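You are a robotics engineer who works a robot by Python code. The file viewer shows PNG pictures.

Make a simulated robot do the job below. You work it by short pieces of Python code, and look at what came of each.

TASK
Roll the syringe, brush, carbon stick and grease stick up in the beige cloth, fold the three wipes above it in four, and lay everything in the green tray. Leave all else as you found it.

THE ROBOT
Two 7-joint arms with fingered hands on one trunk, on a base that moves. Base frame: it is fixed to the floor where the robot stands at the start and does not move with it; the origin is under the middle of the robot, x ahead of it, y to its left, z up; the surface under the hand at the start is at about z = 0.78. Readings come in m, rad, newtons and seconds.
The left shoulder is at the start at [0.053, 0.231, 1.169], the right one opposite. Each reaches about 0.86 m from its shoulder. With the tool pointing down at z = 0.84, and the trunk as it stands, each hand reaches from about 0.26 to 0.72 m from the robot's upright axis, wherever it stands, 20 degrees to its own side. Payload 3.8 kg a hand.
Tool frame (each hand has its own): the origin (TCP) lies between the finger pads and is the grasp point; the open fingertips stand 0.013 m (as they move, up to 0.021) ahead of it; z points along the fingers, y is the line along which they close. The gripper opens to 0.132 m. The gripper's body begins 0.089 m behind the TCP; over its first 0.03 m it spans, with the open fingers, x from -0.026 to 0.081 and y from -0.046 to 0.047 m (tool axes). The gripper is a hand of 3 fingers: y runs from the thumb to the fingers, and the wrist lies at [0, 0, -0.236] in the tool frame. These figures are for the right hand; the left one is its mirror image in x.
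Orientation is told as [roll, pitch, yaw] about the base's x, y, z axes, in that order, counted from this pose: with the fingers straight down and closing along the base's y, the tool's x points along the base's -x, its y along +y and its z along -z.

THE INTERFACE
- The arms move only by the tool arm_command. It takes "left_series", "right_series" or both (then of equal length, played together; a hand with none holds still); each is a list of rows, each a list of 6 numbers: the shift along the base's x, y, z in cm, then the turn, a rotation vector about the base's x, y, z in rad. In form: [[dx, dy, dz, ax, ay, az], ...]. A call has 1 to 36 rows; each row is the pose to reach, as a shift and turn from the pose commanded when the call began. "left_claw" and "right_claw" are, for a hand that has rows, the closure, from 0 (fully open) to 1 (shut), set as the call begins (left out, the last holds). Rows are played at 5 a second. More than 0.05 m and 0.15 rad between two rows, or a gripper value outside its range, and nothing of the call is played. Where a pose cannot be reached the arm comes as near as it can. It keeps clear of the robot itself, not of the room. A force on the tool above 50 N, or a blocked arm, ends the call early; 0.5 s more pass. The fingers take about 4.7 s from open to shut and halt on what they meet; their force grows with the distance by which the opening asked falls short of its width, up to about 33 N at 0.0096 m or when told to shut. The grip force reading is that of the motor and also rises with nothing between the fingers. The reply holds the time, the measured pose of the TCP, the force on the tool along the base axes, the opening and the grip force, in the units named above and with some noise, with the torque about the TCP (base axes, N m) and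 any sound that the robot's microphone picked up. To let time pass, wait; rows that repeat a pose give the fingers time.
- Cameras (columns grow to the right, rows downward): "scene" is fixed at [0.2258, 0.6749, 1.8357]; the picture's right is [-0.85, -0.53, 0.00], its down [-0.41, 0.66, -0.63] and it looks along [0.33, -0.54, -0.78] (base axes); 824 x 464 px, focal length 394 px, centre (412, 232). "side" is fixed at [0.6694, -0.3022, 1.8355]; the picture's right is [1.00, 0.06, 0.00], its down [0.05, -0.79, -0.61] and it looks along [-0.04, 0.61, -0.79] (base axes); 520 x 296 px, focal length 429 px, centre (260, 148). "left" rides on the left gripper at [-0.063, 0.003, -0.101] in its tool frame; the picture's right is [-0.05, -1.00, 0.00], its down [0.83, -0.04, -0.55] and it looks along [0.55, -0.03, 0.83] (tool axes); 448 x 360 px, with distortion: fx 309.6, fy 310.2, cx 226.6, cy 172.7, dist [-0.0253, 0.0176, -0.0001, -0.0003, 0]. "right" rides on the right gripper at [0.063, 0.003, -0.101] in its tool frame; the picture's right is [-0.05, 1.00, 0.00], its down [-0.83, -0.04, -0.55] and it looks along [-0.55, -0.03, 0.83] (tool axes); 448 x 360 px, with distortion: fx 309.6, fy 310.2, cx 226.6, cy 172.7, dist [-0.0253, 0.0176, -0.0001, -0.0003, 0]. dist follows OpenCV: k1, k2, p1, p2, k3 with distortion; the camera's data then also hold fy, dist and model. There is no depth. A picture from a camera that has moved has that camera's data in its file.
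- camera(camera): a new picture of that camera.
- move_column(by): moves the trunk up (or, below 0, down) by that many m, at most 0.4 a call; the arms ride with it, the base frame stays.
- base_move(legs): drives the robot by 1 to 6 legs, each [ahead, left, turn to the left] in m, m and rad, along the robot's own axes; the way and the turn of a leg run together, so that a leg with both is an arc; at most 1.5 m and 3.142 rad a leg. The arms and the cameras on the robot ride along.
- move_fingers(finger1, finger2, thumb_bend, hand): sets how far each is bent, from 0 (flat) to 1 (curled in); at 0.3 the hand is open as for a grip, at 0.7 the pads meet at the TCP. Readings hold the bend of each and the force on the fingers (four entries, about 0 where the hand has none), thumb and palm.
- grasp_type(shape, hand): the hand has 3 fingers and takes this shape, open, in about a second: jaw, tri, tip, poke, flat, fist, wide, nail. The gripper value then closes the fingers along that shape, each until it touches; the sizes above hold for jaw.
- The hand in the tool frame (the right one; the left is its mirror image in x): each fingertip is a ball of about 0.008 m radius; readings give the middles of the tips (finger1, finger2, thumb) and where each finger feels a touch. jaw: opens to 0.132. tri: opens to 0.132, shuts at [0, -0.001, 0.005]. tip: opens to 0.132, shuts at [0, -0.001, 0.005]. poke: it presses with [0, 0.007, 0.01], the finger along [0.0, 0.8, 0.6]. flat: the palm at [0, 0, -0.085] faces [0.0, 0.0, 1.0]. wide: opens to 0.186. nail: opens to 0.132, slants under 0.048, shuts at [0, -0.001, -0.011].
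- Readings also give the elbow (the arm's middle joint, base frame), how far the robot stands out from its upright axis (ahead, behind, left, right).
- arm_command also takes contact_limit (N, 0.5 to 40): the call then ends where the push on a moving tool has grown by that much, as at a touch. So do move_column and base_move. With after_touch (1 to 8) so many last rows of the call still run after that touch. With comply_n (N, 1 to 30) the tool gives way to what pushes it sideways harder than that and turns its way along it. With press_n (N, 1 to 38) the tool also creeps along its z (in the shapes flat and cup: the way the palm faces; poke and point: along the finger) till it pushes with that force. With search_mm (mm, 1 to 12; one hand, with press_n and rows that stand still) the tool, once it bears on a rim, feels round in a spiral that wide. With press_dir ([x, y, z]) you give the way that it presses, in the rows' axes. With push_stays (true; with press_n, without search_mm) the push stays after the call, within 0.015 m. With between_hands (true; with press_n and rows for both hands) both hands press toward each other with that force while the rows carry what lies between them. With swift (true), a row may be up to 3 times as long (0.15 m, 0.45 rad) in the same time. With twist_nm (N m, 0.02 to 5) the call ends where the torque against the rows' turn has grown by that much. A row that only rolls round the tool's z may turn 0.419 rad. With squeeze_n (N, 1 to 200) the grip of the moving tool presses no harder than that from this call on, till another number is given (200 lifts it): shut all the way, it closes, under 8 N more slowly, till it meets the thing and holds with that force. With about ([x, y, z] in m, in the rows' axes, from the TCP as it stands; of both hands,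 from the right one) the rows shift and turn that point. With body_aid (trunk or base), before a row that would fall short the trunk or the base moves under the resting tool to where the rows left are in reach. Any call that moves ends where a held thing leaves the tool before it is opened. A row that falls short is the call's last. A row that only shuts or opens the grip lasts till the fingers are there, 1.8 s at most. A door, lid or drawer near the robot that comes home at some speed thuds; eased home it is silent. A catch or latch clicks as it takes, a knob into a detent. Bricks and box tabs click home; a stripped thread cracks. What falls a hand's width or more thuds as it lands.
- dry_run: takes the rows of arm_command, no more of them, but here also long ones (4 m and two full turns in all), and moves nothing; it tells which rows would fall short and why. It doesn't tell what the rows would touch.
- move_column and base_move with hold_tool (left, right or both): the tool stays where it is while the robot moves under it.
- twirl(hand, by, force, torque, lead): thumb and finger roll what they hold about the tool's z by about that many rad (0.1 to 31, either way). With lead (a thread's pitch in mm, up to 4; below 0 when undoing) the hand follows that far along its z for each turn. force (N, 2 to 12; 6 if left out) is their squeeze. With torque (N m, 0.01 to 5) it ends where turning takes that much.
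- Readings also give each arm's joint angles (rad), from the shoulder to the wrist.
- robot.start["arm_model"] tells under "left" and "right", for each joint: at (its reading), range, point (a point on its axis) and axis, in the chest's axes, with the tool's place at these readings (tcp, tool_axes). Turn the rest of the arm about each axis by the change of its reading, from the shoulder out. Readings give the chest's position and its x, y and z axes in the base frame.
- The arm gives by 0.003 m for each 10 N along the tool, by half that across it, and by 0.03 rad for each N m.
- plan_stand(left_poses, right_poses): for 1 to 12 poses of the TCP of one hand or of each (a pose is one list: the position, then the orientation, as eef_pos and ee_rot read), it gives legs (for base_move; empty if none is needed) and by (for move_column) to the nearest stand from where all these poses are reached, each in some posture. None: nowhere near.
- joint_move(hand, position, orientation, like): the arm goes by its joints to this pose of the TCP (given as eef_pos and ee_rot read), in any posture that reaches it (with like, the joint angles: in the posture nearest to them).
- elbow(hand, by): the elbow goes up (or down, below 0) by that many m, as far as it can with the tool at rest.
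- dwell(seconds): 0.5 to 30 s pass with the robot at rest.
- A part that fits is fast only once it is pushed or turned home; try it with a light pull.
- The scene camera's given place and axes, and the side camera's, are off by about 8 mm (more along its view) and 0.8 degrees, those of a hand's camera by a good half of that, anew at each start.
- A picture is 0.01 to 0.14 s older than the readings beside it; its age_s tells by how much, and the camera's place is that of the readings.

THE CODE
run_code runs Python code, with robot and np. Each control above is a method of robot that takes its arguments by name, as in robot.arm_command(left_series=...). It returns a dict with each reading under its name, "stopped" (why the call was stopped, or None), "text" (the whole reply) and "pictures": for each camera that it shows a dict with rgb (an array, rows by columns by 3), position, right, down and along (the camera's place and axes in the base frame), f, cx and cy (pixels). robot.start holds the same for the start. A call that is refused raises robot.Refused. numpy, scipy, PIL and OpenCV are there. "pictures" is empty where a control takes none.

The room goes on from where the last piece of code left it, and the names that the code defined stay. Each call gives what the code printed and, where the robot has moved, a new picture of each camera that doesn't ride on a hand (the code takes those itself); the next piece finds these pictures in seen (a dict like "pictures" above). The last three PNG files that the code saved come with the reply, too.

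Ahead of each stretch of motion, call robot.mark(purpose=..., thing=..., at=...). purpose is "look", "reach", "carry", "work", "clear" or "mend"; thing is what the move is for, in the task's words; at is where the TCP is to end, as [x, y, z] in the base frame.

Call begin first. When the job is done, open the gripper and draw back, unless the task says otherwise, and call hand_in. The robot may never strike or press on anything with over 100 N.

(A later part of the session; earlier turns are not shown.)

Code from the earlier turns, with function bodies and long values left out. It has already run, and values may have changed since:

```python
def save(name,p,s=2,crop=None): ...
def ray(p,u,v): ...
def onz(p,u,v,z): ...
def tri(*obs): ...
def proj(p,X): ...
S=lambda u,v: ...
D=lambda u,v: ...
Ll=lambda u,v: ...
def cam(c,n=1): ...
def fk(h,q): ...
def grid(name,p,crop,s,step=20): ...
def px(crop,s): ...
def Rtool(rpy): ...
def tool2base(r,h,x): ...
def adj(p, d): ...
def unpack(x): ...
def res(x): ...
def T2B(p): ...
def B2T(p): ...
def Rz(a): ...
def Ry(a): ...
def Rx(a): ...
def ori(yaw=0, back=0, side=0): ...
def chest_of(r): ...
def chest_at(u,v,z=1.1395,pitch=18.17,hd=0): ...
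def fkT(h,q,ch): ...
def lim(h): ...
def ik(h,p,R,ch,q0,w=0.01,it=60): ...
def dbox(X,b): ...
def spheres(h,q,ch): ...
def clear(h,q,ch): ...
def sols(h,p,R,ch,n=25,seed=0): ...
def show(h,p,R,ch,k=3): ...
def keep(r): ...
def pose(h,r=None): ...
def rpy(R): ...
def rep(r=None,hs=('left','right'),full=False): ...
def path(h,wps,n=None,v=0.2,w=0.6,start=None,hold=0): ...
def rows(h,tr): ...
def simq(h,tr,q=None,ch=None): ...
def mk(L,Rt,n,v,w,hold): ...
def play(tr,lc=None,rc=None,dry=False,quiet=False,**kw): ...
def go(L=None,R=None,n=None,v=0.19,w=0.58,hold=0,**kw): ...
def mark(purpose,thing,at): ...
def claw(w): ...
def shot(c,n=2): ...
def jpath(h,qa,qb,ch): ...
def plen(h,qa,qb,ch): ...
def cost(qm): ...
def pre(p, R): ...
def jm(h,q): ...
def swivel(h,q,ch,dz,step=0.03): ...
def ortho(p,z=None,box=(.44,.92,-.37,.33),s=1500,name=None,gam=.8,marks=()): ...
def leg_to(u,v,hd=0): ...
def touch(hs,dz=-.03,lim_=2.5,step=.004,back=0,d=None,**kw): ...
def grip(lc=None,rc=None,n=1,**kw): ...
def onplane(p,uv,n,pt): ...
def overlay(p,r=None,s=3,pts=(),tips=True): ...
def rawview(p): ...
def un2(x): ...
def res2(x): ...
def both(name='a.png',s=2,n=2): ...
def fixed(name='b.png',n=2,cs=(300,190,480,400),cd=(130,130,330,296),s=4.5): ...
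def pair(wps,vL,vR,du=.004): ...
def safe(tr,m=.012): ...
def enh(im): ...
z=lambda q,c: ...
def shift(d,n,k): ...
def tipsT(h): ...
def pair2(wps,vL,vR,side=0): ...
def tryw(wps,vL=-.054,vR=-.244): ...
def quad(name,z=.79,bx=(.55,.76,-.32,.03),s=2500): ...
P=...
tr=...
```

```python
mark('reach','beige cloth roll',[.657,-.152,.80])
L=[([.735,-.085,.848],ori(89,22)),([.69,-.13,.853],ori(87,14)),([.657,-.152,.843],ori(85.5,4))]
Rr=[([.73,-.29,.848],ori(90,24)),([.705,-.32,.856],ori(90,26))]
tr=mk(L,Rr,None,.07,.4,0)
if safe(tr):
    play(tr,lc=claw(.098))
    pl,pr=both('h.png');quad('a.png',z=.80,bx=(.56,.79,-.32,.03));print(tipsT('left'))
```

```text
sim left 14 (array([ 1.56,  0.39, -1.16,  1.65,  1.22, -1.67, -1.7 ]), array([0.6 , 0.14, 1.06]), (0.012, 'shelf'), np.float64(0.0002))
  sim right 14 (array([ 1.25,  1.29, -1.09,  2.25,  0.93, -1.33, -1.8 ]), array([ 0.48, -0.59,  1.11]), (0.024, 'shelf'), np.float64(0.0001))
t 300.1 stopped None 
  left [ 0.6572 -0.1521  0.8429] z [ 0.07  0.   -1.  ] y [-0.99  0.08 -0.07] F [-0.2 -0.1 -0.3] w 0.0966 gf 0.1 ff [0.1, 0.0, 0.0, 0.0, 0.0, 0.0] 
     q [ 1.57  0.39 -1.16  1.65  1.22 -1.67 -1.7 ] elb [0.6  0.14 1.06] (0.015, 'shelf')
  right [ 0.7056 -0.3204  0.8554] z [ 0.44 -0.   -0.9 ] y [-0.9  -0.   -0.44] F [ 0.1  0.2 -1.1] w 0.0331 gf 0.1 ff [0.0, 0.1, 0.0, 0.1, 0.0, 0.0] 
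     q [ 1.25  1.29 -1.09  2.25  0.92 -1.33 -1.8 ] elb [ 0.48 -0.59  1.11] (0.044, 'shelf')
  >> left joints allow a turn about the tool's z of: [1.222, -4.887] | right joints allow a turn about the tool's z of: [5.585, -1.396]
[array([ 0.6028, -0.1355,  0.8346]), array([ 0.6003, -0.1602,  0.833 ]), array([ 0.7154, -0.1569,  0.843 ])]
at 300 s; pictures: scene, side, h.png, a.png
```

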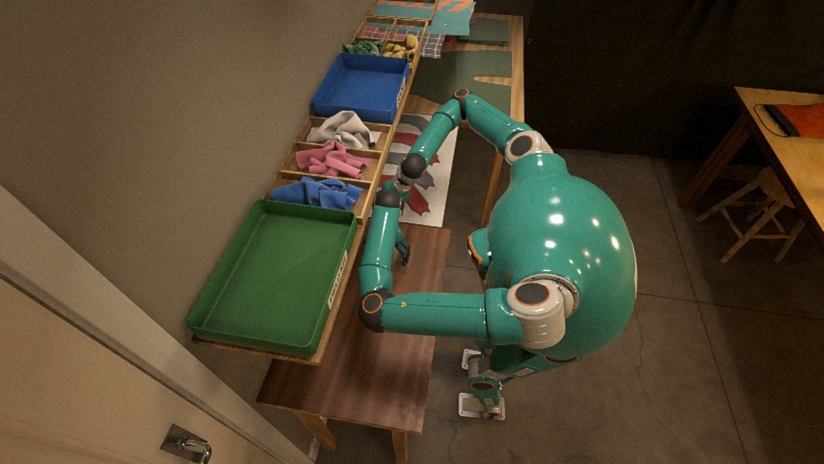

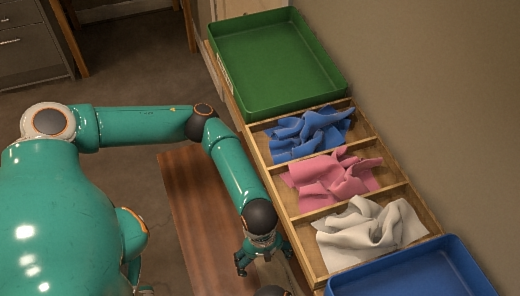

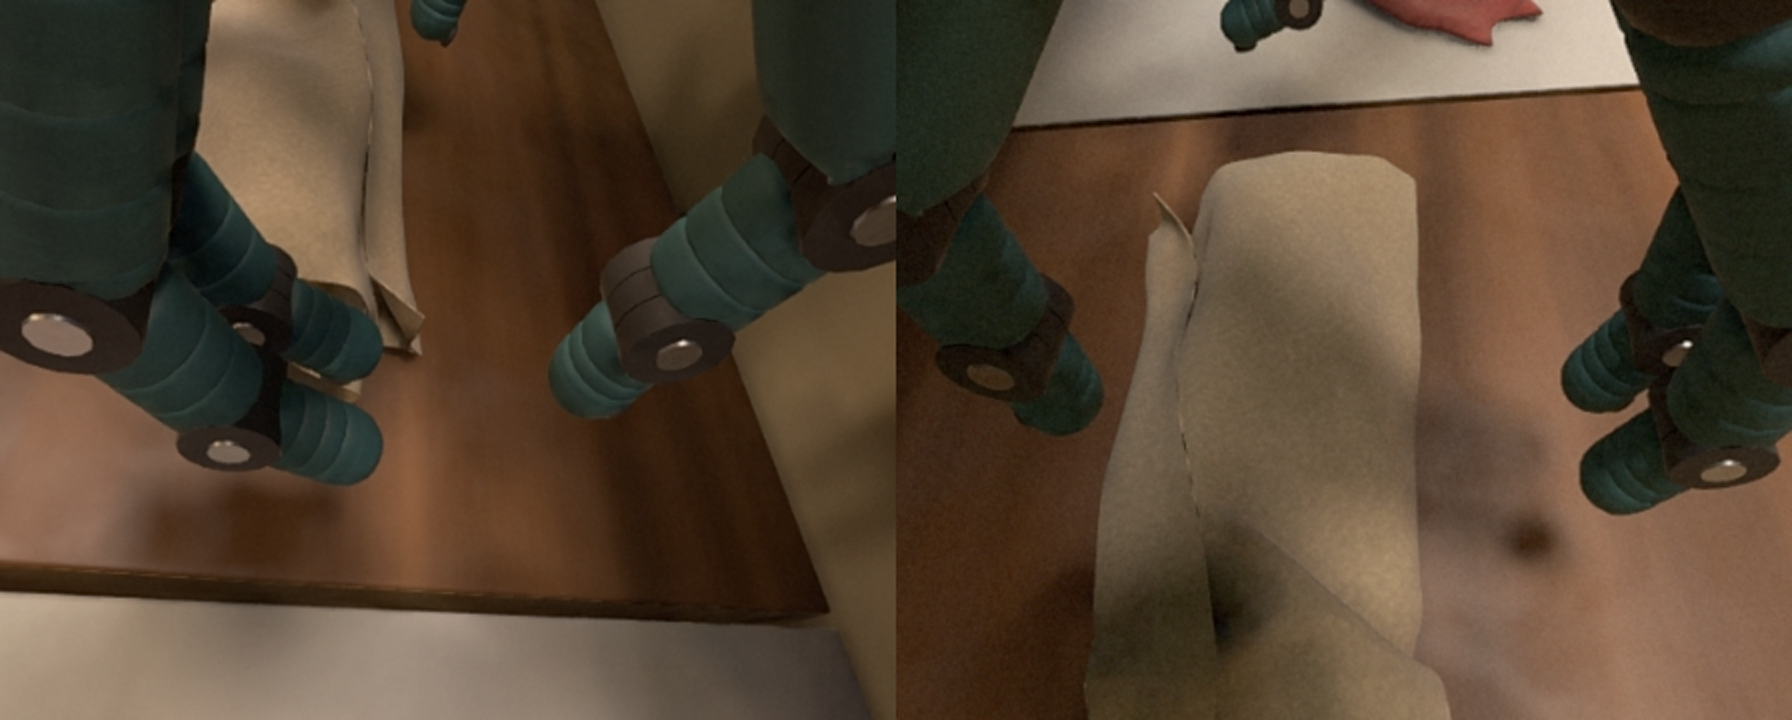

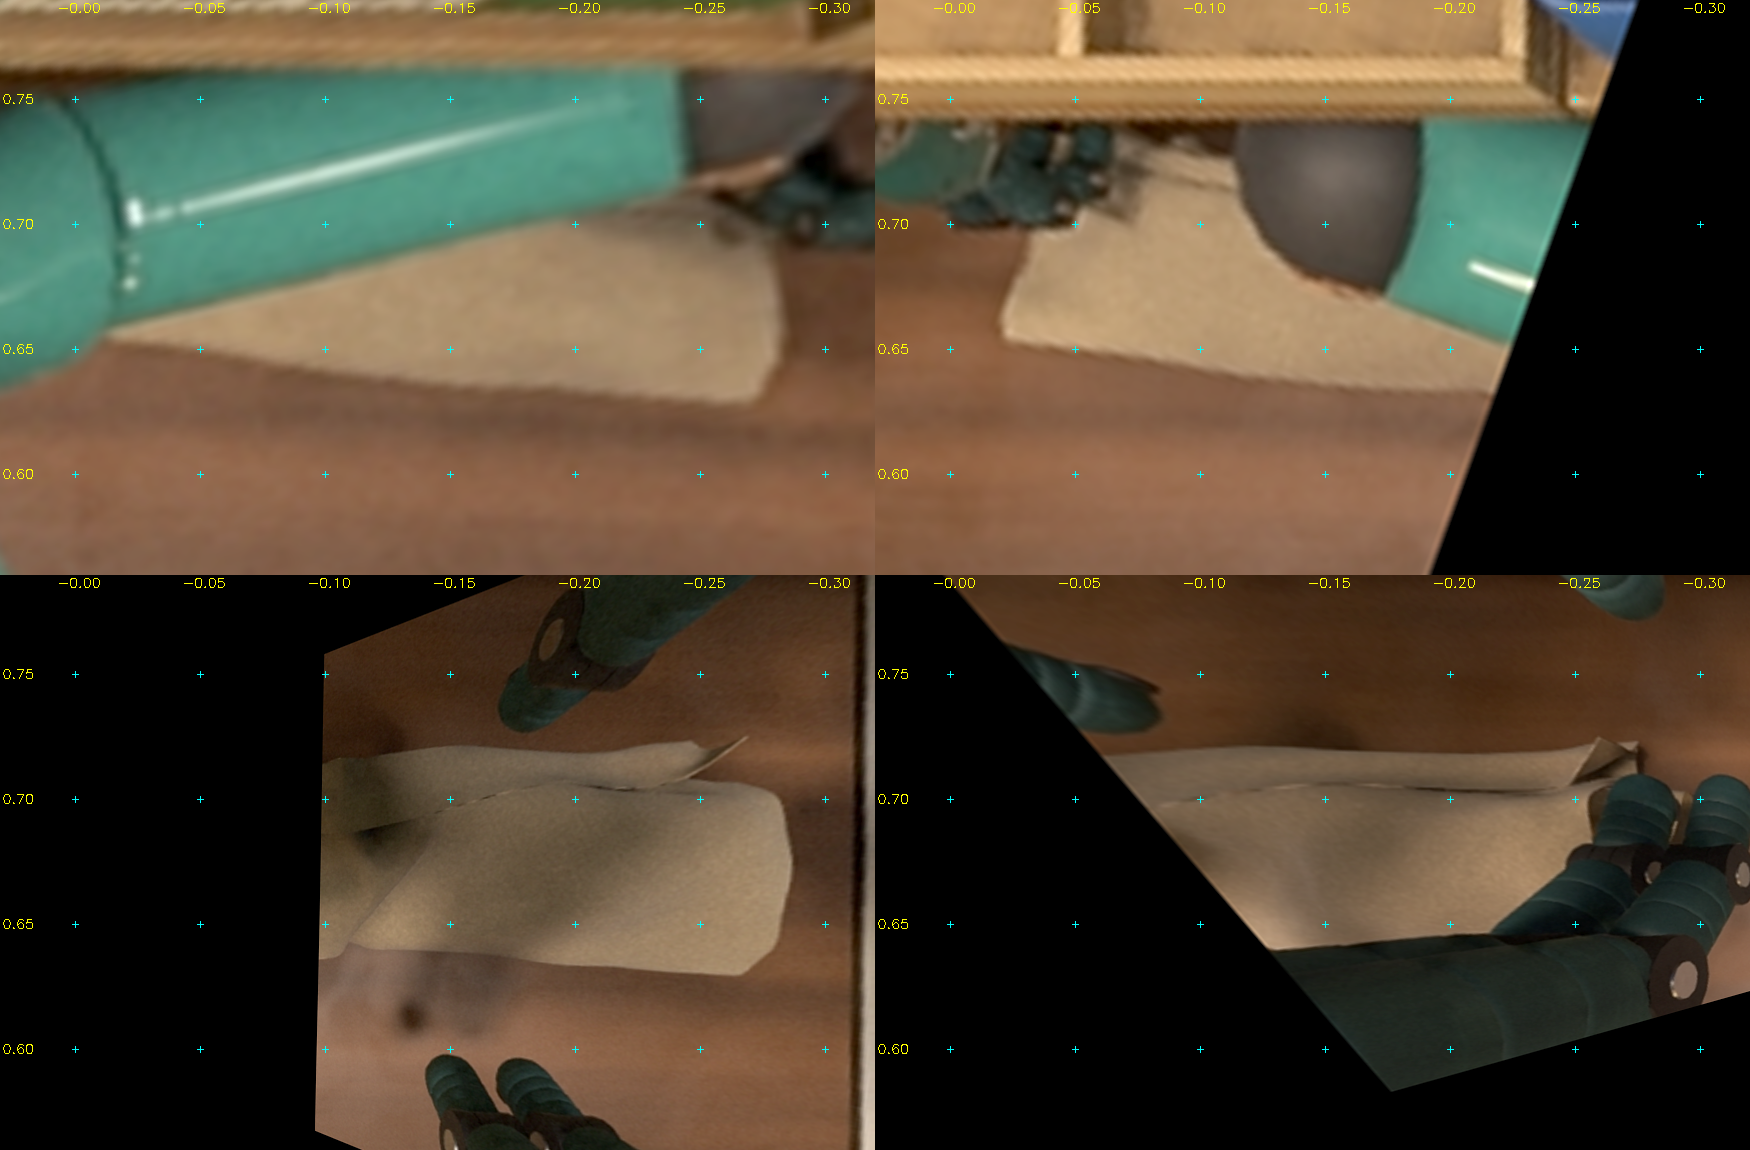

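```python
a,b=fixed('f.png',n=3,cs=(340,215,430,325),cd=(225,190,315,296),s=8.5)
quad('a.png',z=.80,bx=(.56,.79,-.32,.03))
```

```text
at 300 s; pictures: f.png, a.png
```

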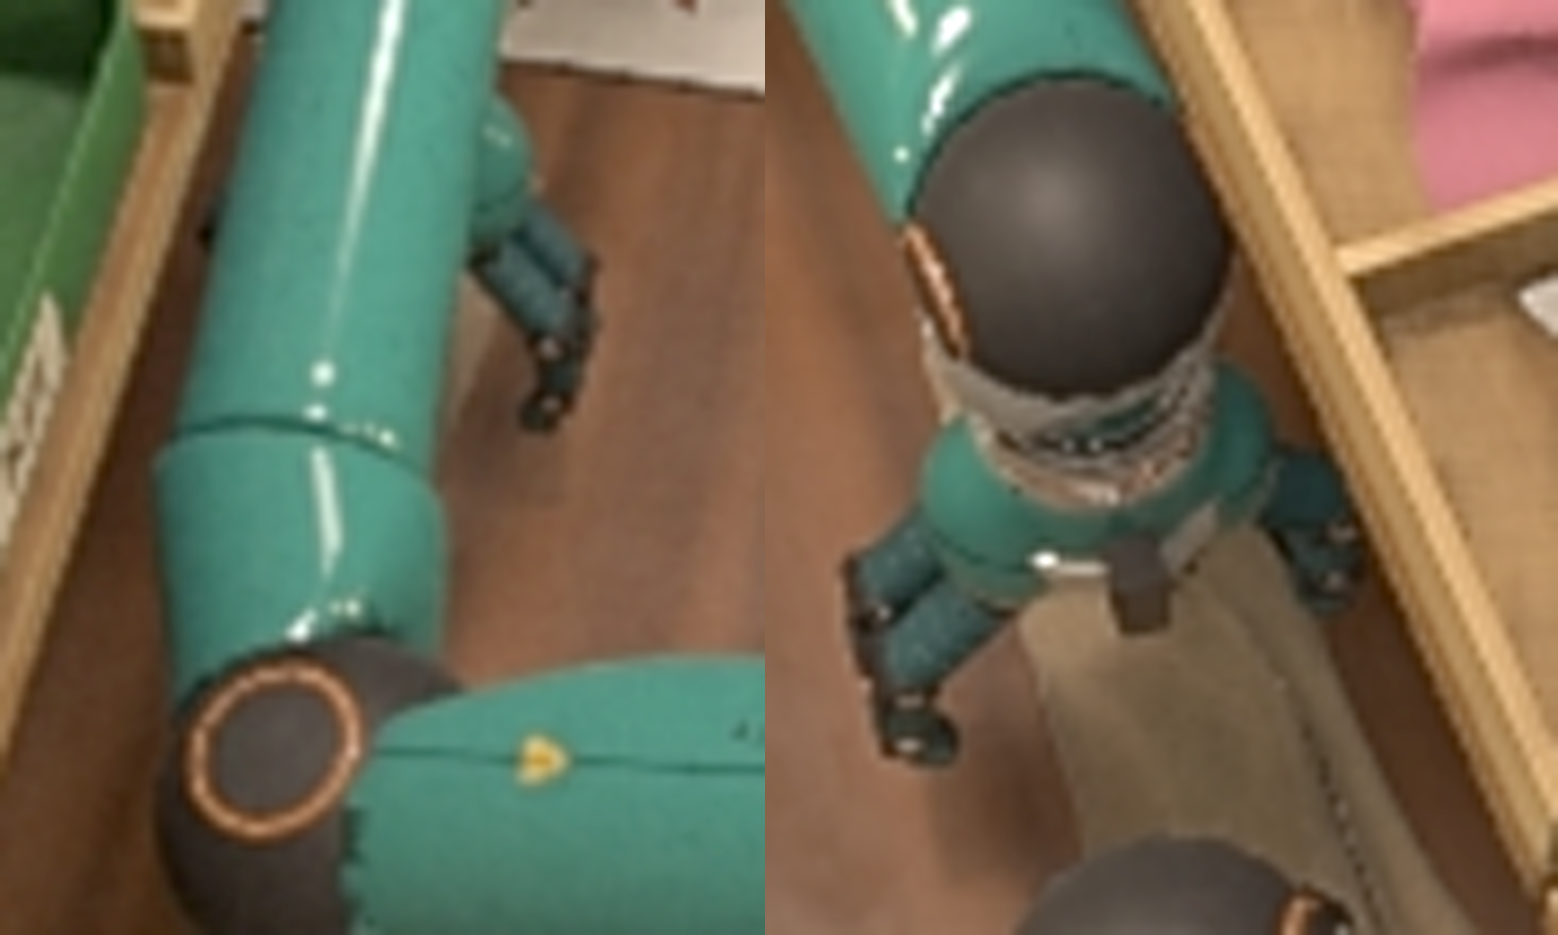

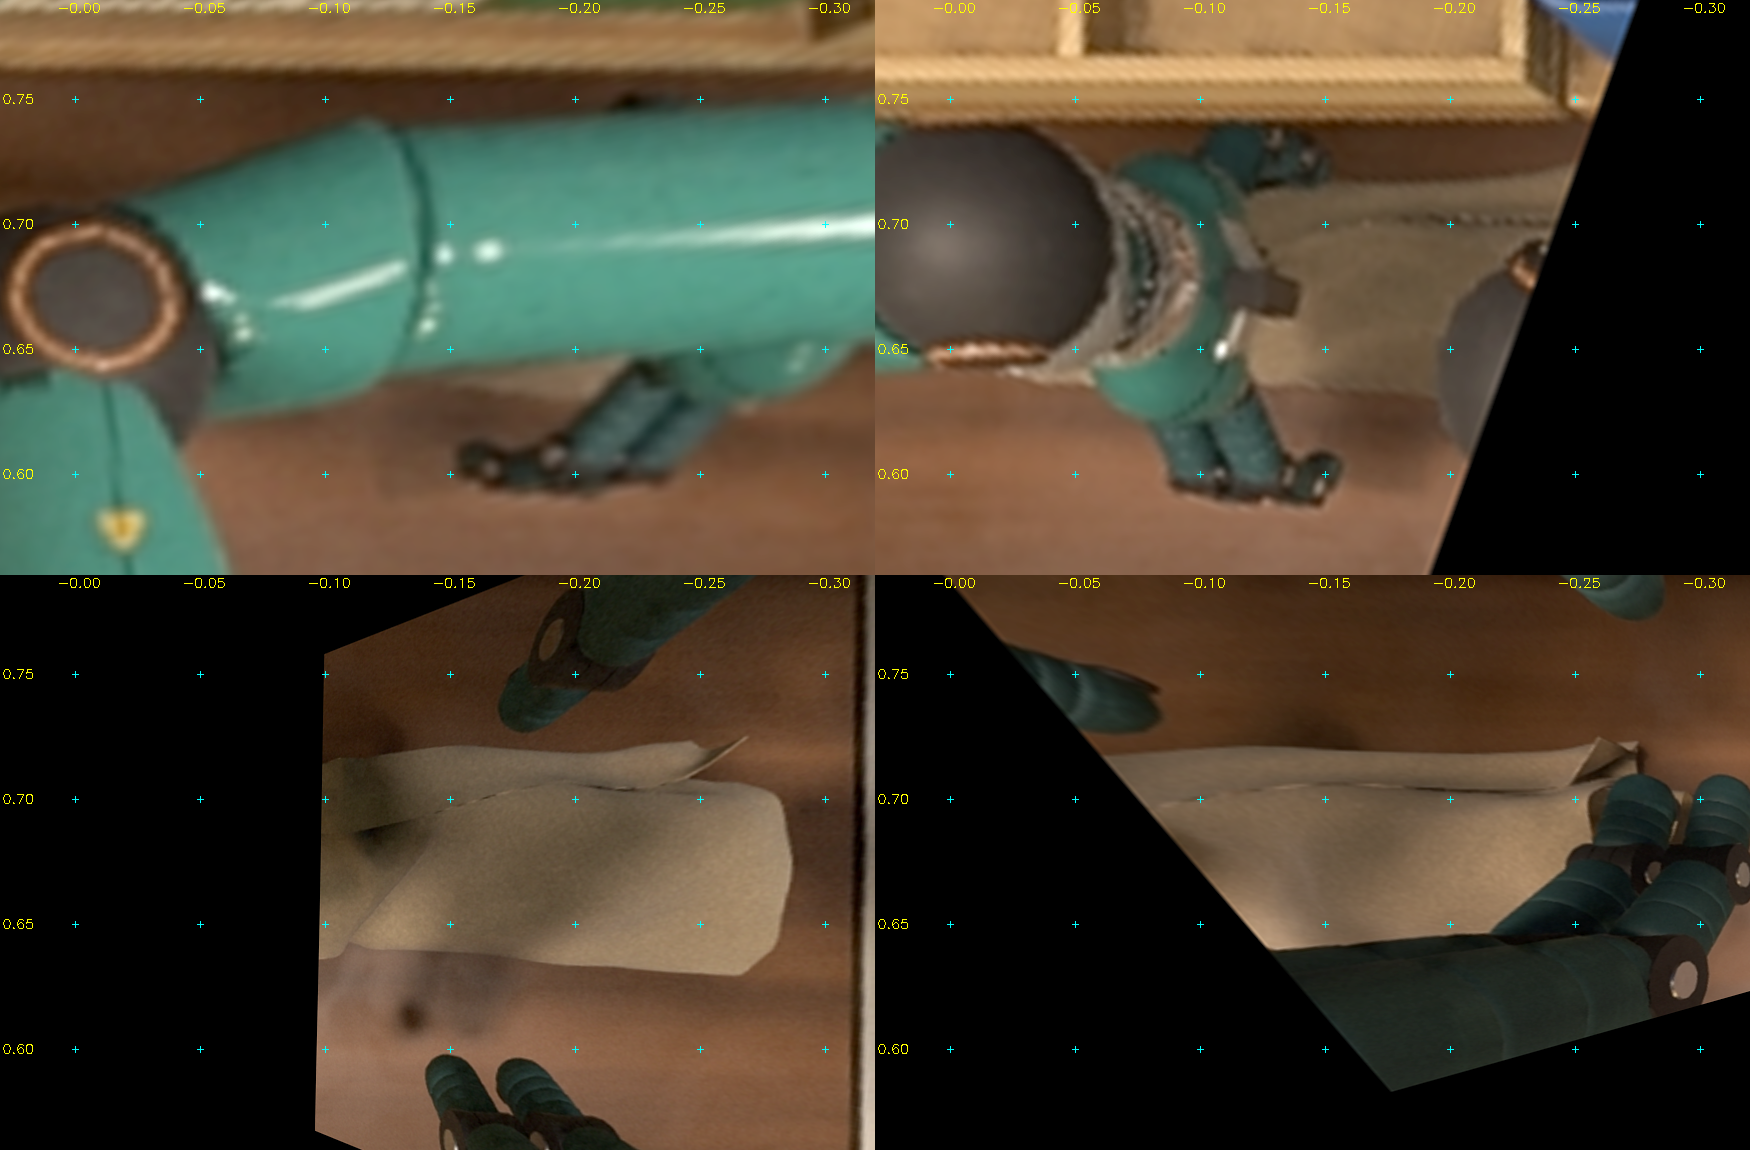

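```python
mark('mend','beige cloth',[.66,-.02,.86])
tr=mk([([.648,-.12,.858],ori(87,10)),([.648,-.01,.866],ori(90,14))],None,None,.12,.4,0)
if safe(tr):
    play(tr)
    pl,pr=both('h.png');fixed('f.png',n=3,cs=(340,215,430,325),cd=(225,190,315,296),s=8.5);quad('a.png',z=.80,bx=(.56,.79,-.32,.03))
```

```text
sim left 9 (array([ 1.44,  0.84, -1.11,  2.17,  1.12, -1.67, -1.58]), array([0.57, 0.29, 1.07]), (0.018, 'shelf'), np.float64(0.0001))
t 302.2 stopped None 
  left [ 0.6473 -0.0097  0.8661] z [ 0.24 -0.01 -0.97] y [-0.97  0.   -0.24] F [-0.1 -0.4 -0.1] w 0.0966 gf 0.1 ff [0.1, 0.0, 0.0, 0.1, 0.0, 0.0] 
     q [ 1.43  0.84 -1.11  2.17  1.13 -1.66 -1.59] elb [0.56 0.29 1.07] (0.034, 'shelf')
  >> left joints allow a turn about the tool's z of: [1.571, -4.712]
at 302 s; pictures: scene, side, h.png, f.png, a.png
```

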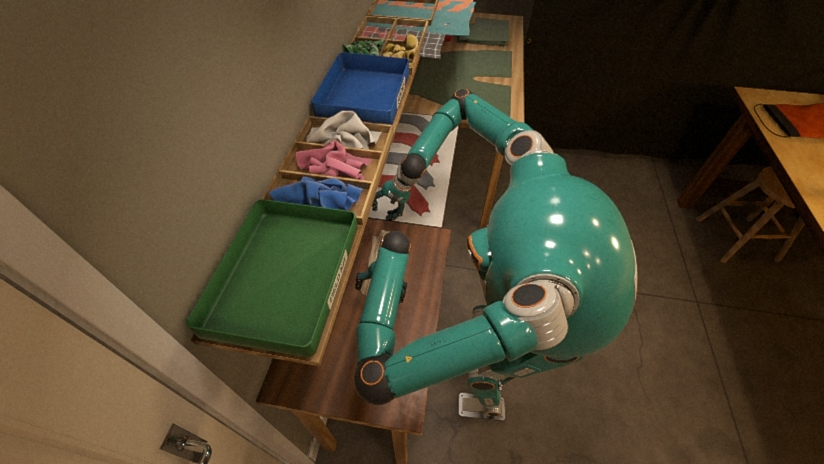

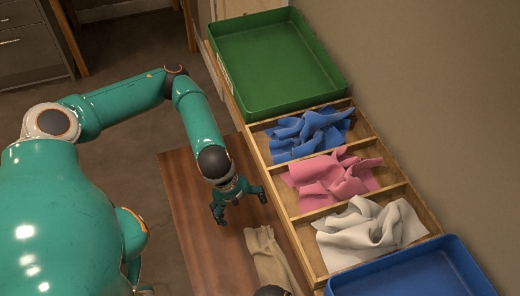

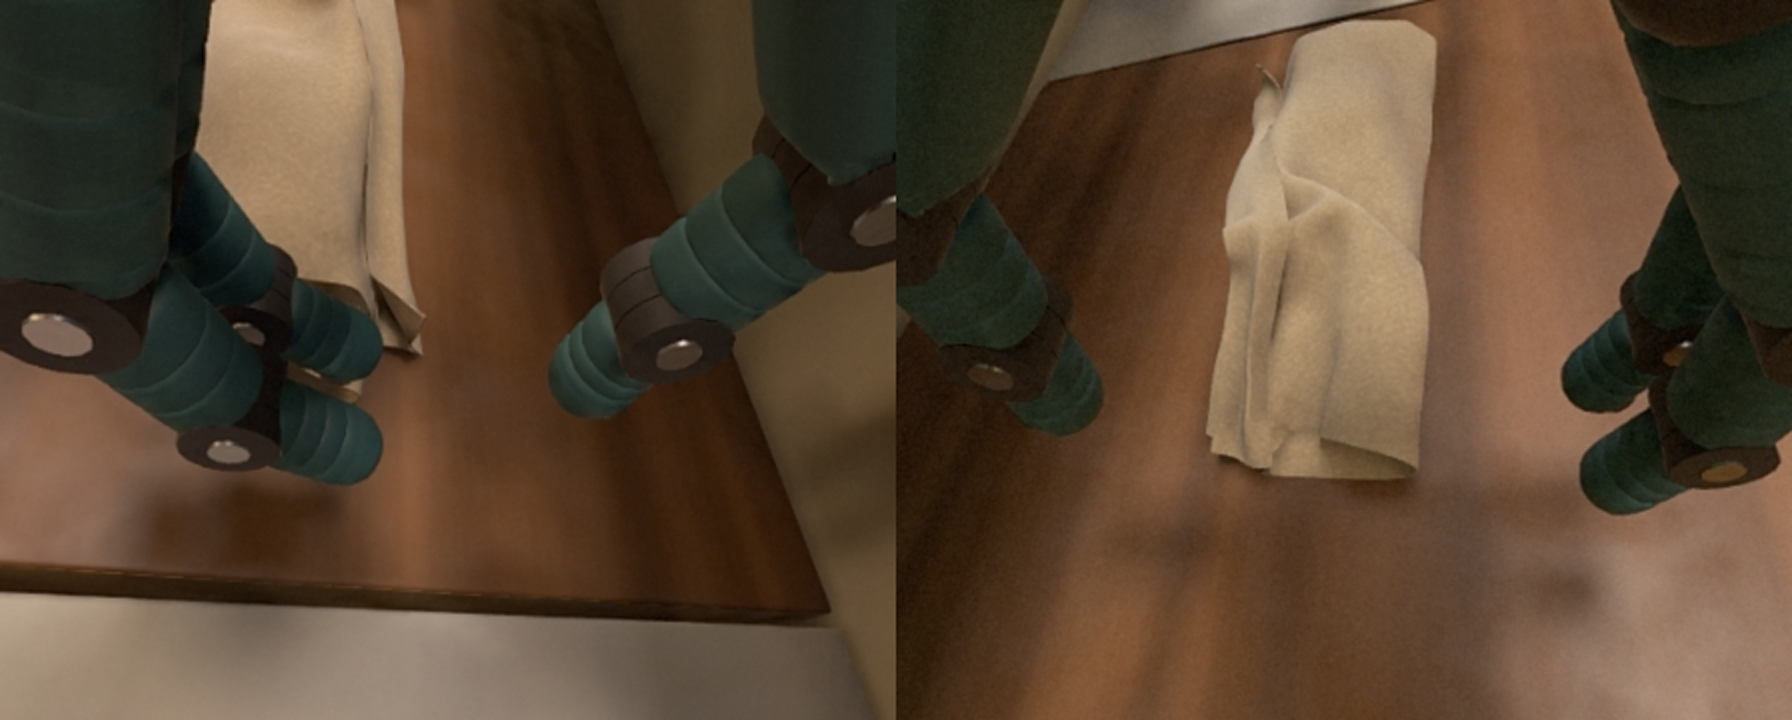

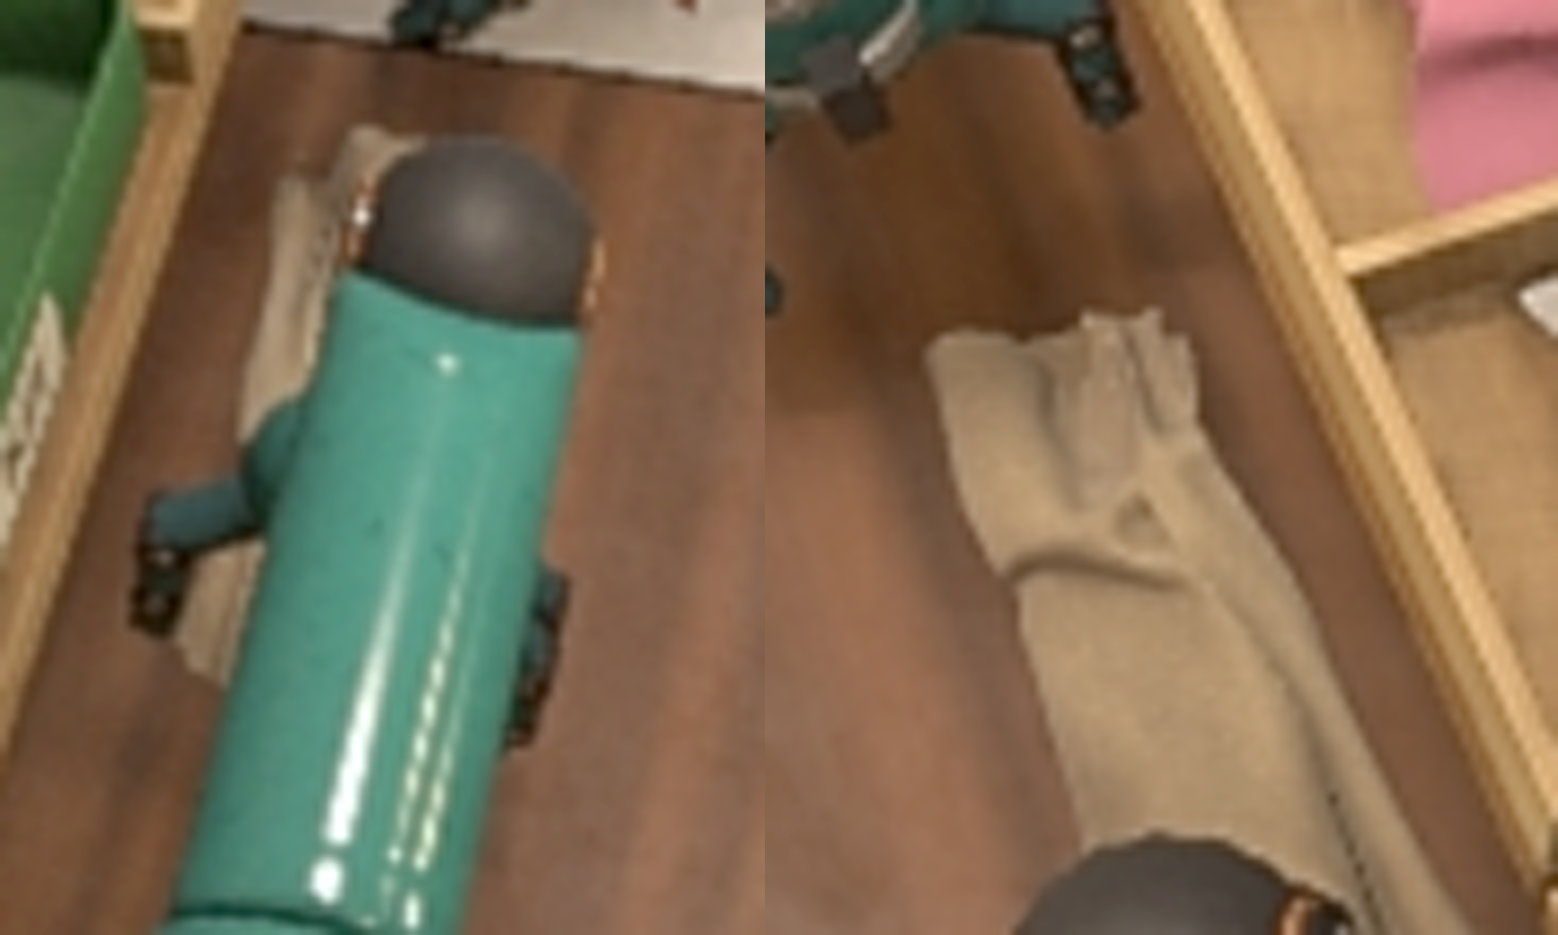

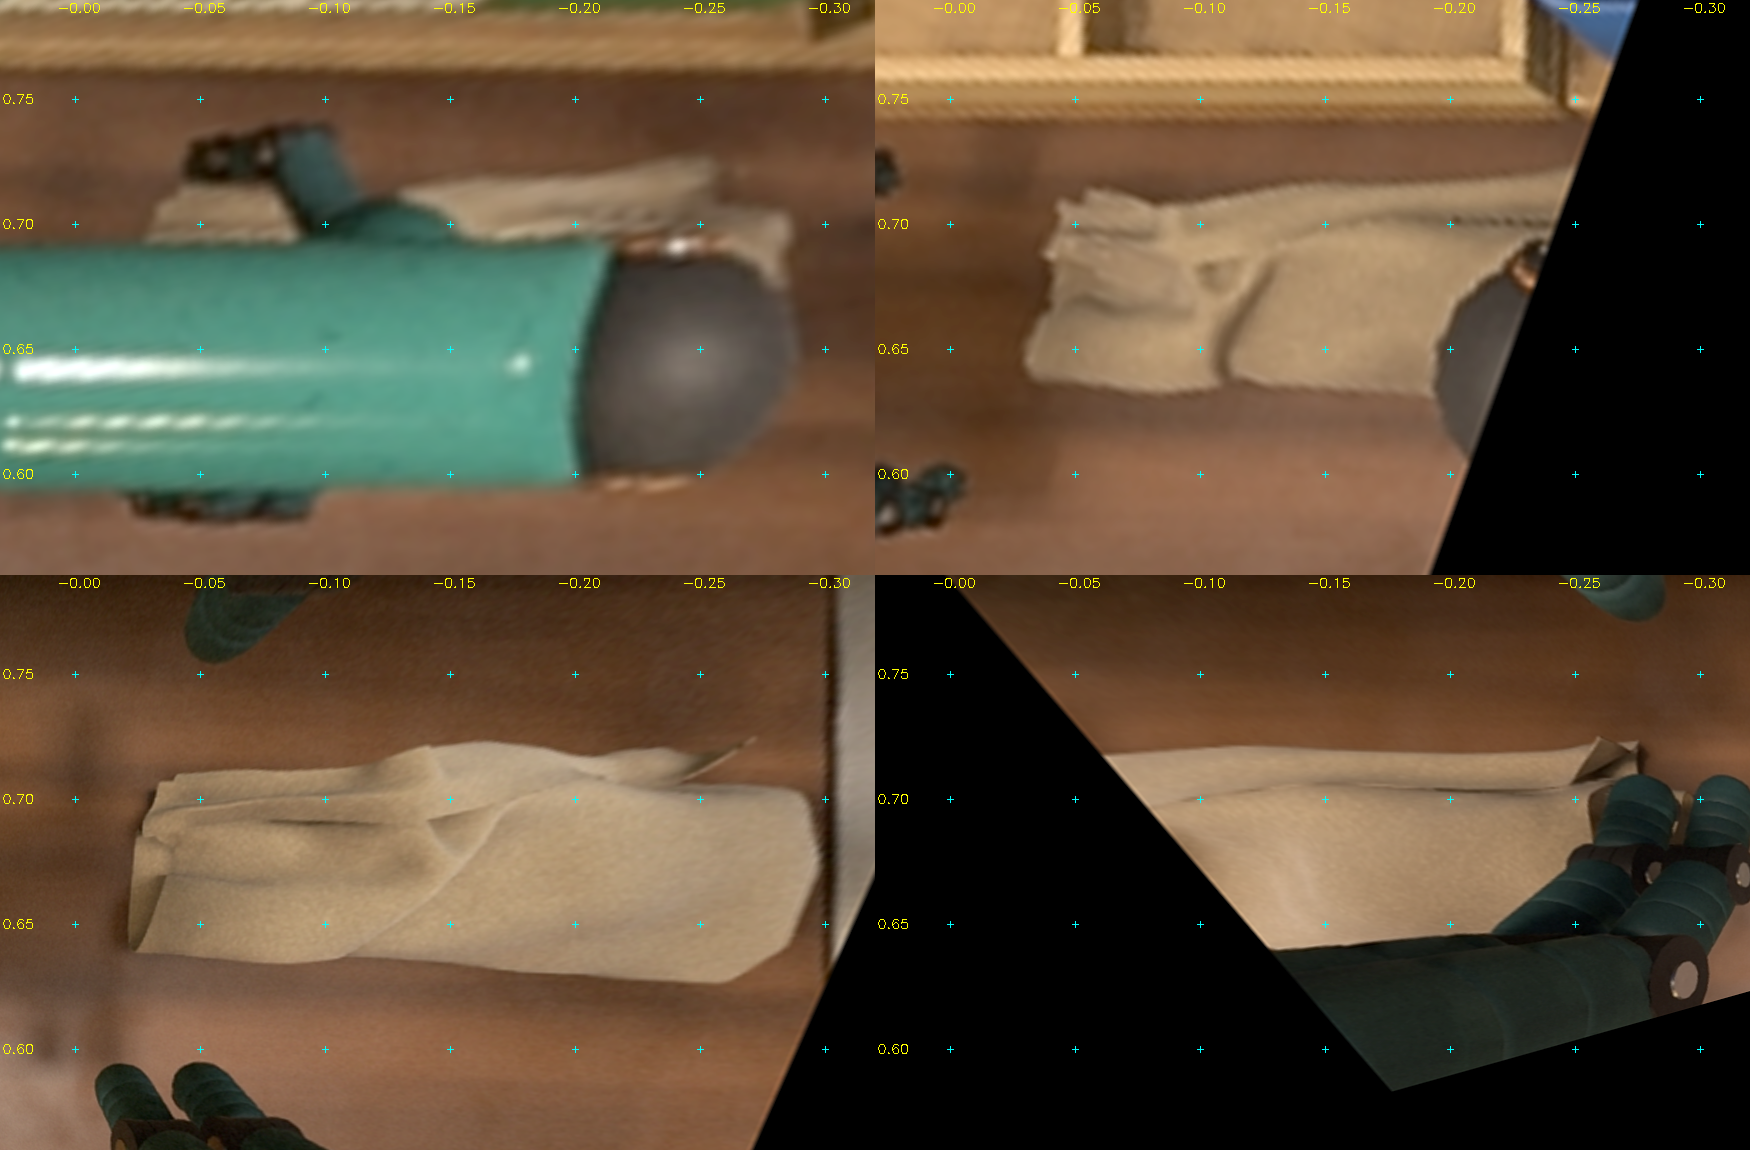

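```python
mark('work','beige cloth',[.643,-.158,.80])
tr=mk([([.644,-.08,.864],ori(90,11)),([.643,-.145,.850],ori(90,5)),([.643,-.158,.83],ori(90,0)),([.643,-.158,.812],ori(90,-2))],None,None,.10,.4,0)
if safe(tr):
    play(tr,lc=0.)
    pl,pr=both('h.png');print(tipsT('left'))
```

```text
sim left 12 (array([ 1.51,  0.35, -1.17,  1.57,  1.25, -1.65, -1.68]), array([0.59, 0.13, 1.04]), (0.017, 'shelf'), np.float64(0.0))
t 304.9 stopped None 
  left [ 0.6428 -0.1589  0.8124] z [-0.03  0.   -1.  ] y [-1.    0.    0.03] F [ 0.1 -0.4  0.1] w 0.1317 gf 0.1 ff [0.1, 0.0, 0.0, 0.0, 0.0, 0.1] 
     q [ 1.52  0.35 -1.17  1.57  1.25 -1.65 -1.67] elb [0.59 0.13 1.04] (0.042, 'shelf')
  >> left joints allow a turn about the tool's z of: [1.396, -4.887]
[array([ 0.5688, -0.1473,  0.8098]), array([ 0.5682, -0.1708,  0.8096]), array([ 0.7176, -0.1591,  0.8057])]
at 305 s; pictures: scene, side, h.png
```

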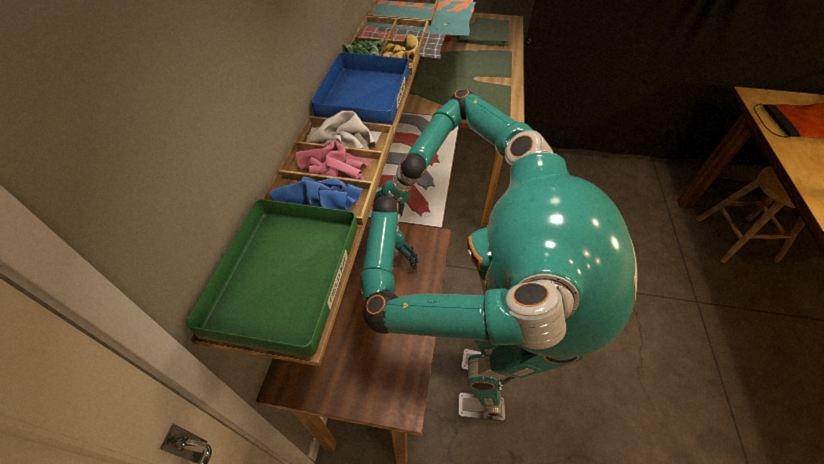

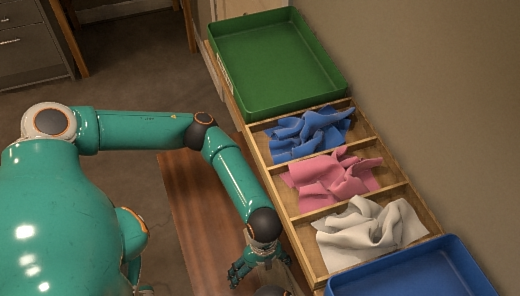

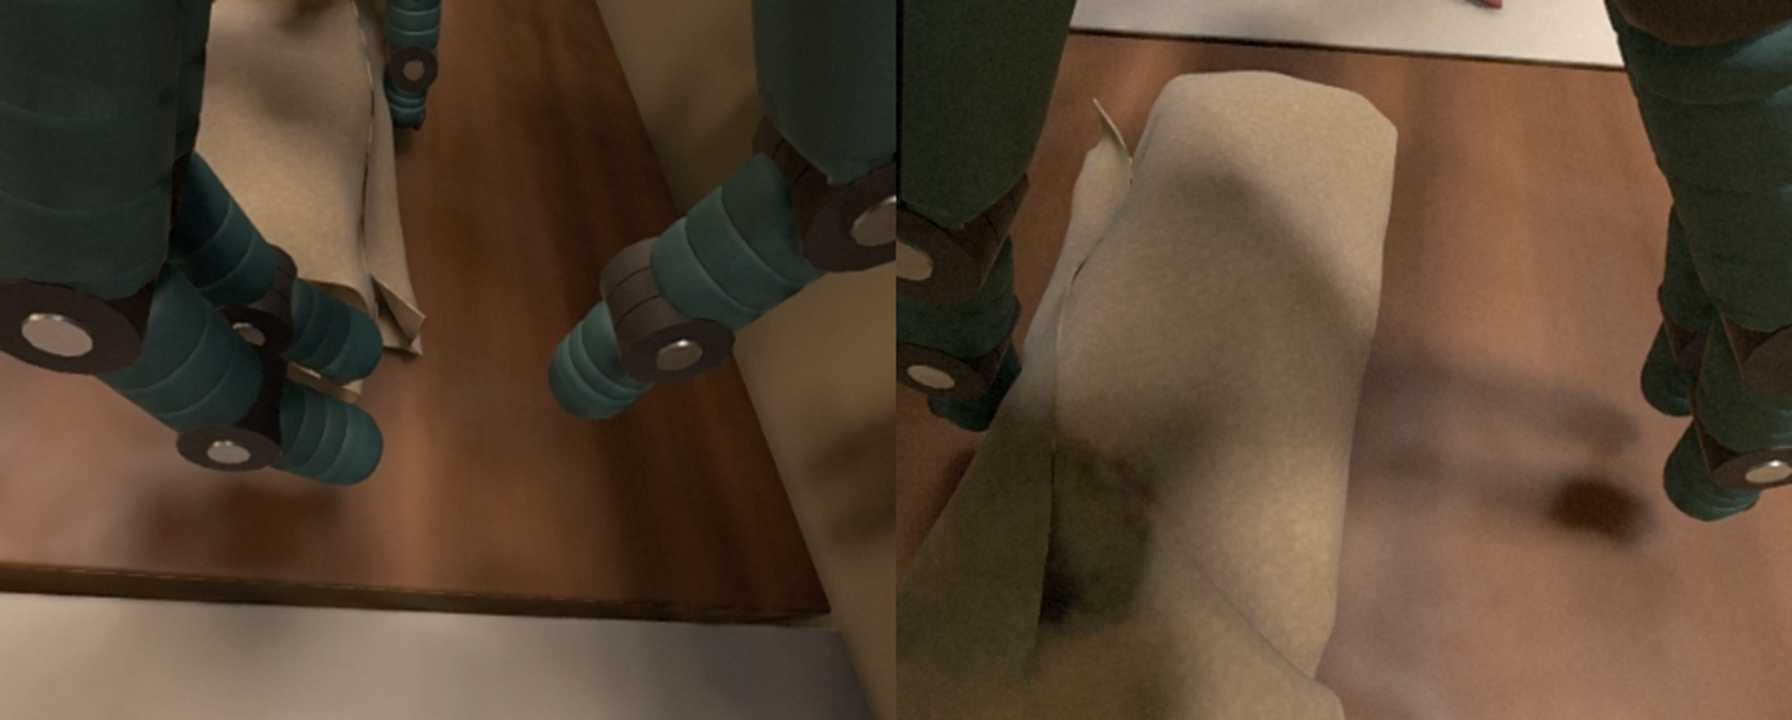

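```python
tr=mk([([.642,-.163,.832],ori(90,0)),([.629,-.168,.837],ori(90,0)),([.629,-.168,.828],ori(90,-1))],None,None,.06,.4,0)
if safe(tr,.010):
    play(tr);pl,pr=both('g.png',n=1)
    r=keep(robot.arm_command(left_series=shift([.010,0,0],14,12),press_n=2.5));rep(r,('left',))
    pl,pr=both('h.png');print(tipsT('left'))
```

```text
sim left 6 (array([ 1.54,  0.33, -1.16,  1.62,  1.26, -1.68, -1.61]), array([0.59, 0.13, 1.04]), (0.023, 'shelf'), np.float64(0.0001))
t 306.4 stopped None 
  left [ 0.6289 -0.1672  0.8283] z [-0.02 -0.   -1.  ] y [-1.   -0.    0.02] F [ 0.4 -0.3  0.4] w 0.1317 gf 0.0 ff [0.0, 0.1, 0.1, 0.1, 0.0, 0.1] 
     q [ 1.54  0.33 -1.16  1.62  1.25 -1.68 -1.61] elb [0.59 0.13 1.04] (0.03, 'shelf')
  >> left joints allow a turn about the tool's z of: [1.396, -4.712]
t 312.3 stopped None 
  left [ 0.6389 -0.1672  0.8148] z [-0.02 -0.   -1.  ] y [-1.   -0.    0.02] F [ 0.1 -0.6  0. ] w 0.1317 gf 0.0 ff [0.0, 0.0, 0.1, 0.0, 0.1, 0.0] 
     q [ 1.52  0.33 -1.18  1.57  1.24 -1.65 -1.65] elb [0.59 0.13 1.04] (0.041, 'shelf')
  >> left joints allow a turn about the tool's z of: [1.396, -4.887]
[array([ 0.5649, -0.1558,  0.8111]), array([ 0.5643, -0.1793,  0.811 ]), array([ 0.7137, -0.1672,  0.8091])]
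at 315 s; pictures: scene, side, g.png, h.png
```

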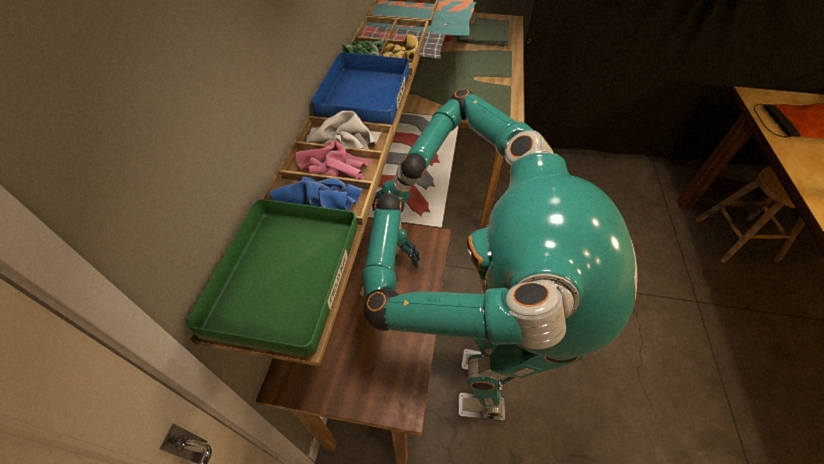

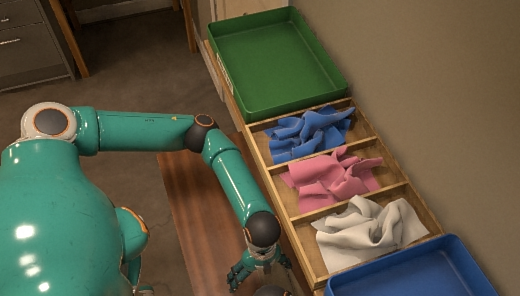

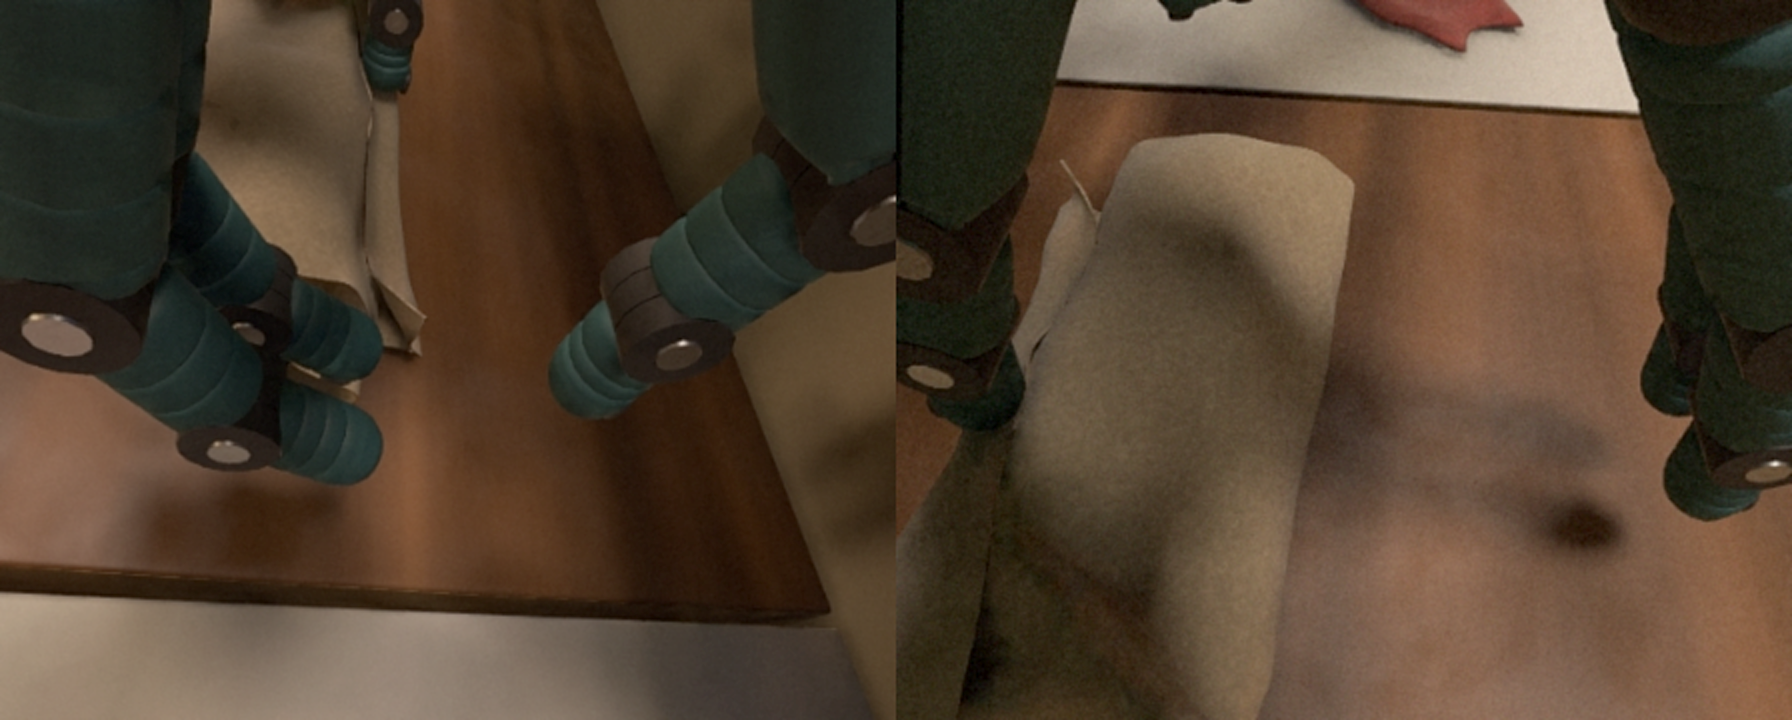

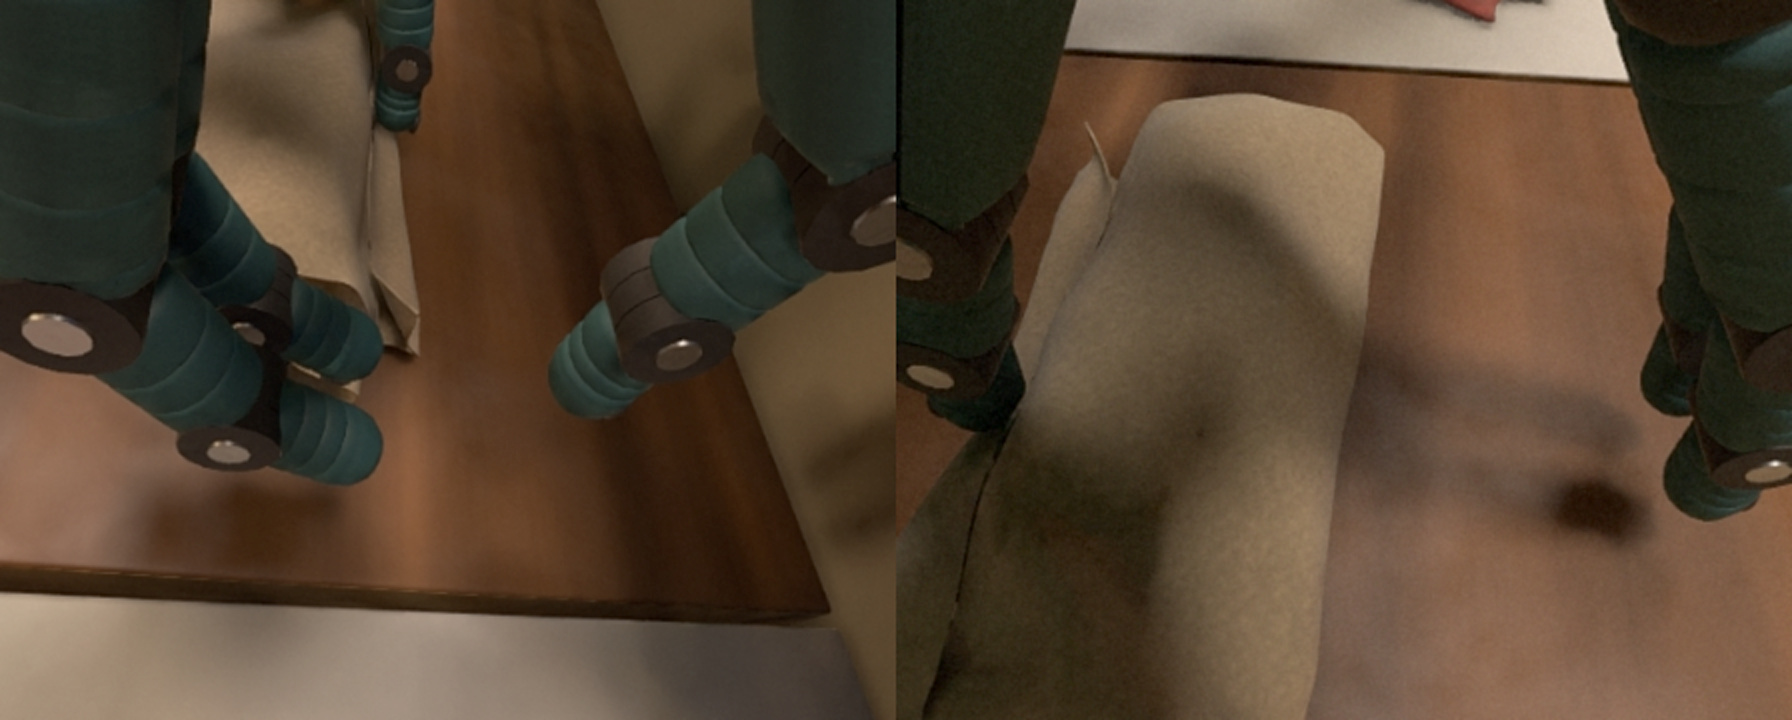

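```python
r=touch(('left',),dz=-.018,lim_=2.5,step=.004)
pl,pr=both('h.png');print(tipsT('left'))
```

```text
t 320.3 stopped None 
  left [ 0.6388 -0.167   0.7968] z [-0.02 -0.   -1.  ] y [-1.   -0.    0.02] F [ 0.3 -0.1  1.1] w 0.1317 gf 0.0 ff [0.1, 0.0, 0.0, 0.1, 0.0, 0.0] 
     q [ 1.5   0.32 -1.2   1.55  1.21 -1.62 -1.66] elb [0.59 0.13 1.03] (0.059, 'shelf')
  >> left joints allow a turn about the tool's z of: [1.396, -4.887]
[array([ 0.5648, -0.1557,  0.7931]), array([ 0.5643, -0.1792,  0.793 ]), array([ 0.7144, -0.1667,  0.7916])]
at 320 s; pictures: scene, side, h.png
```

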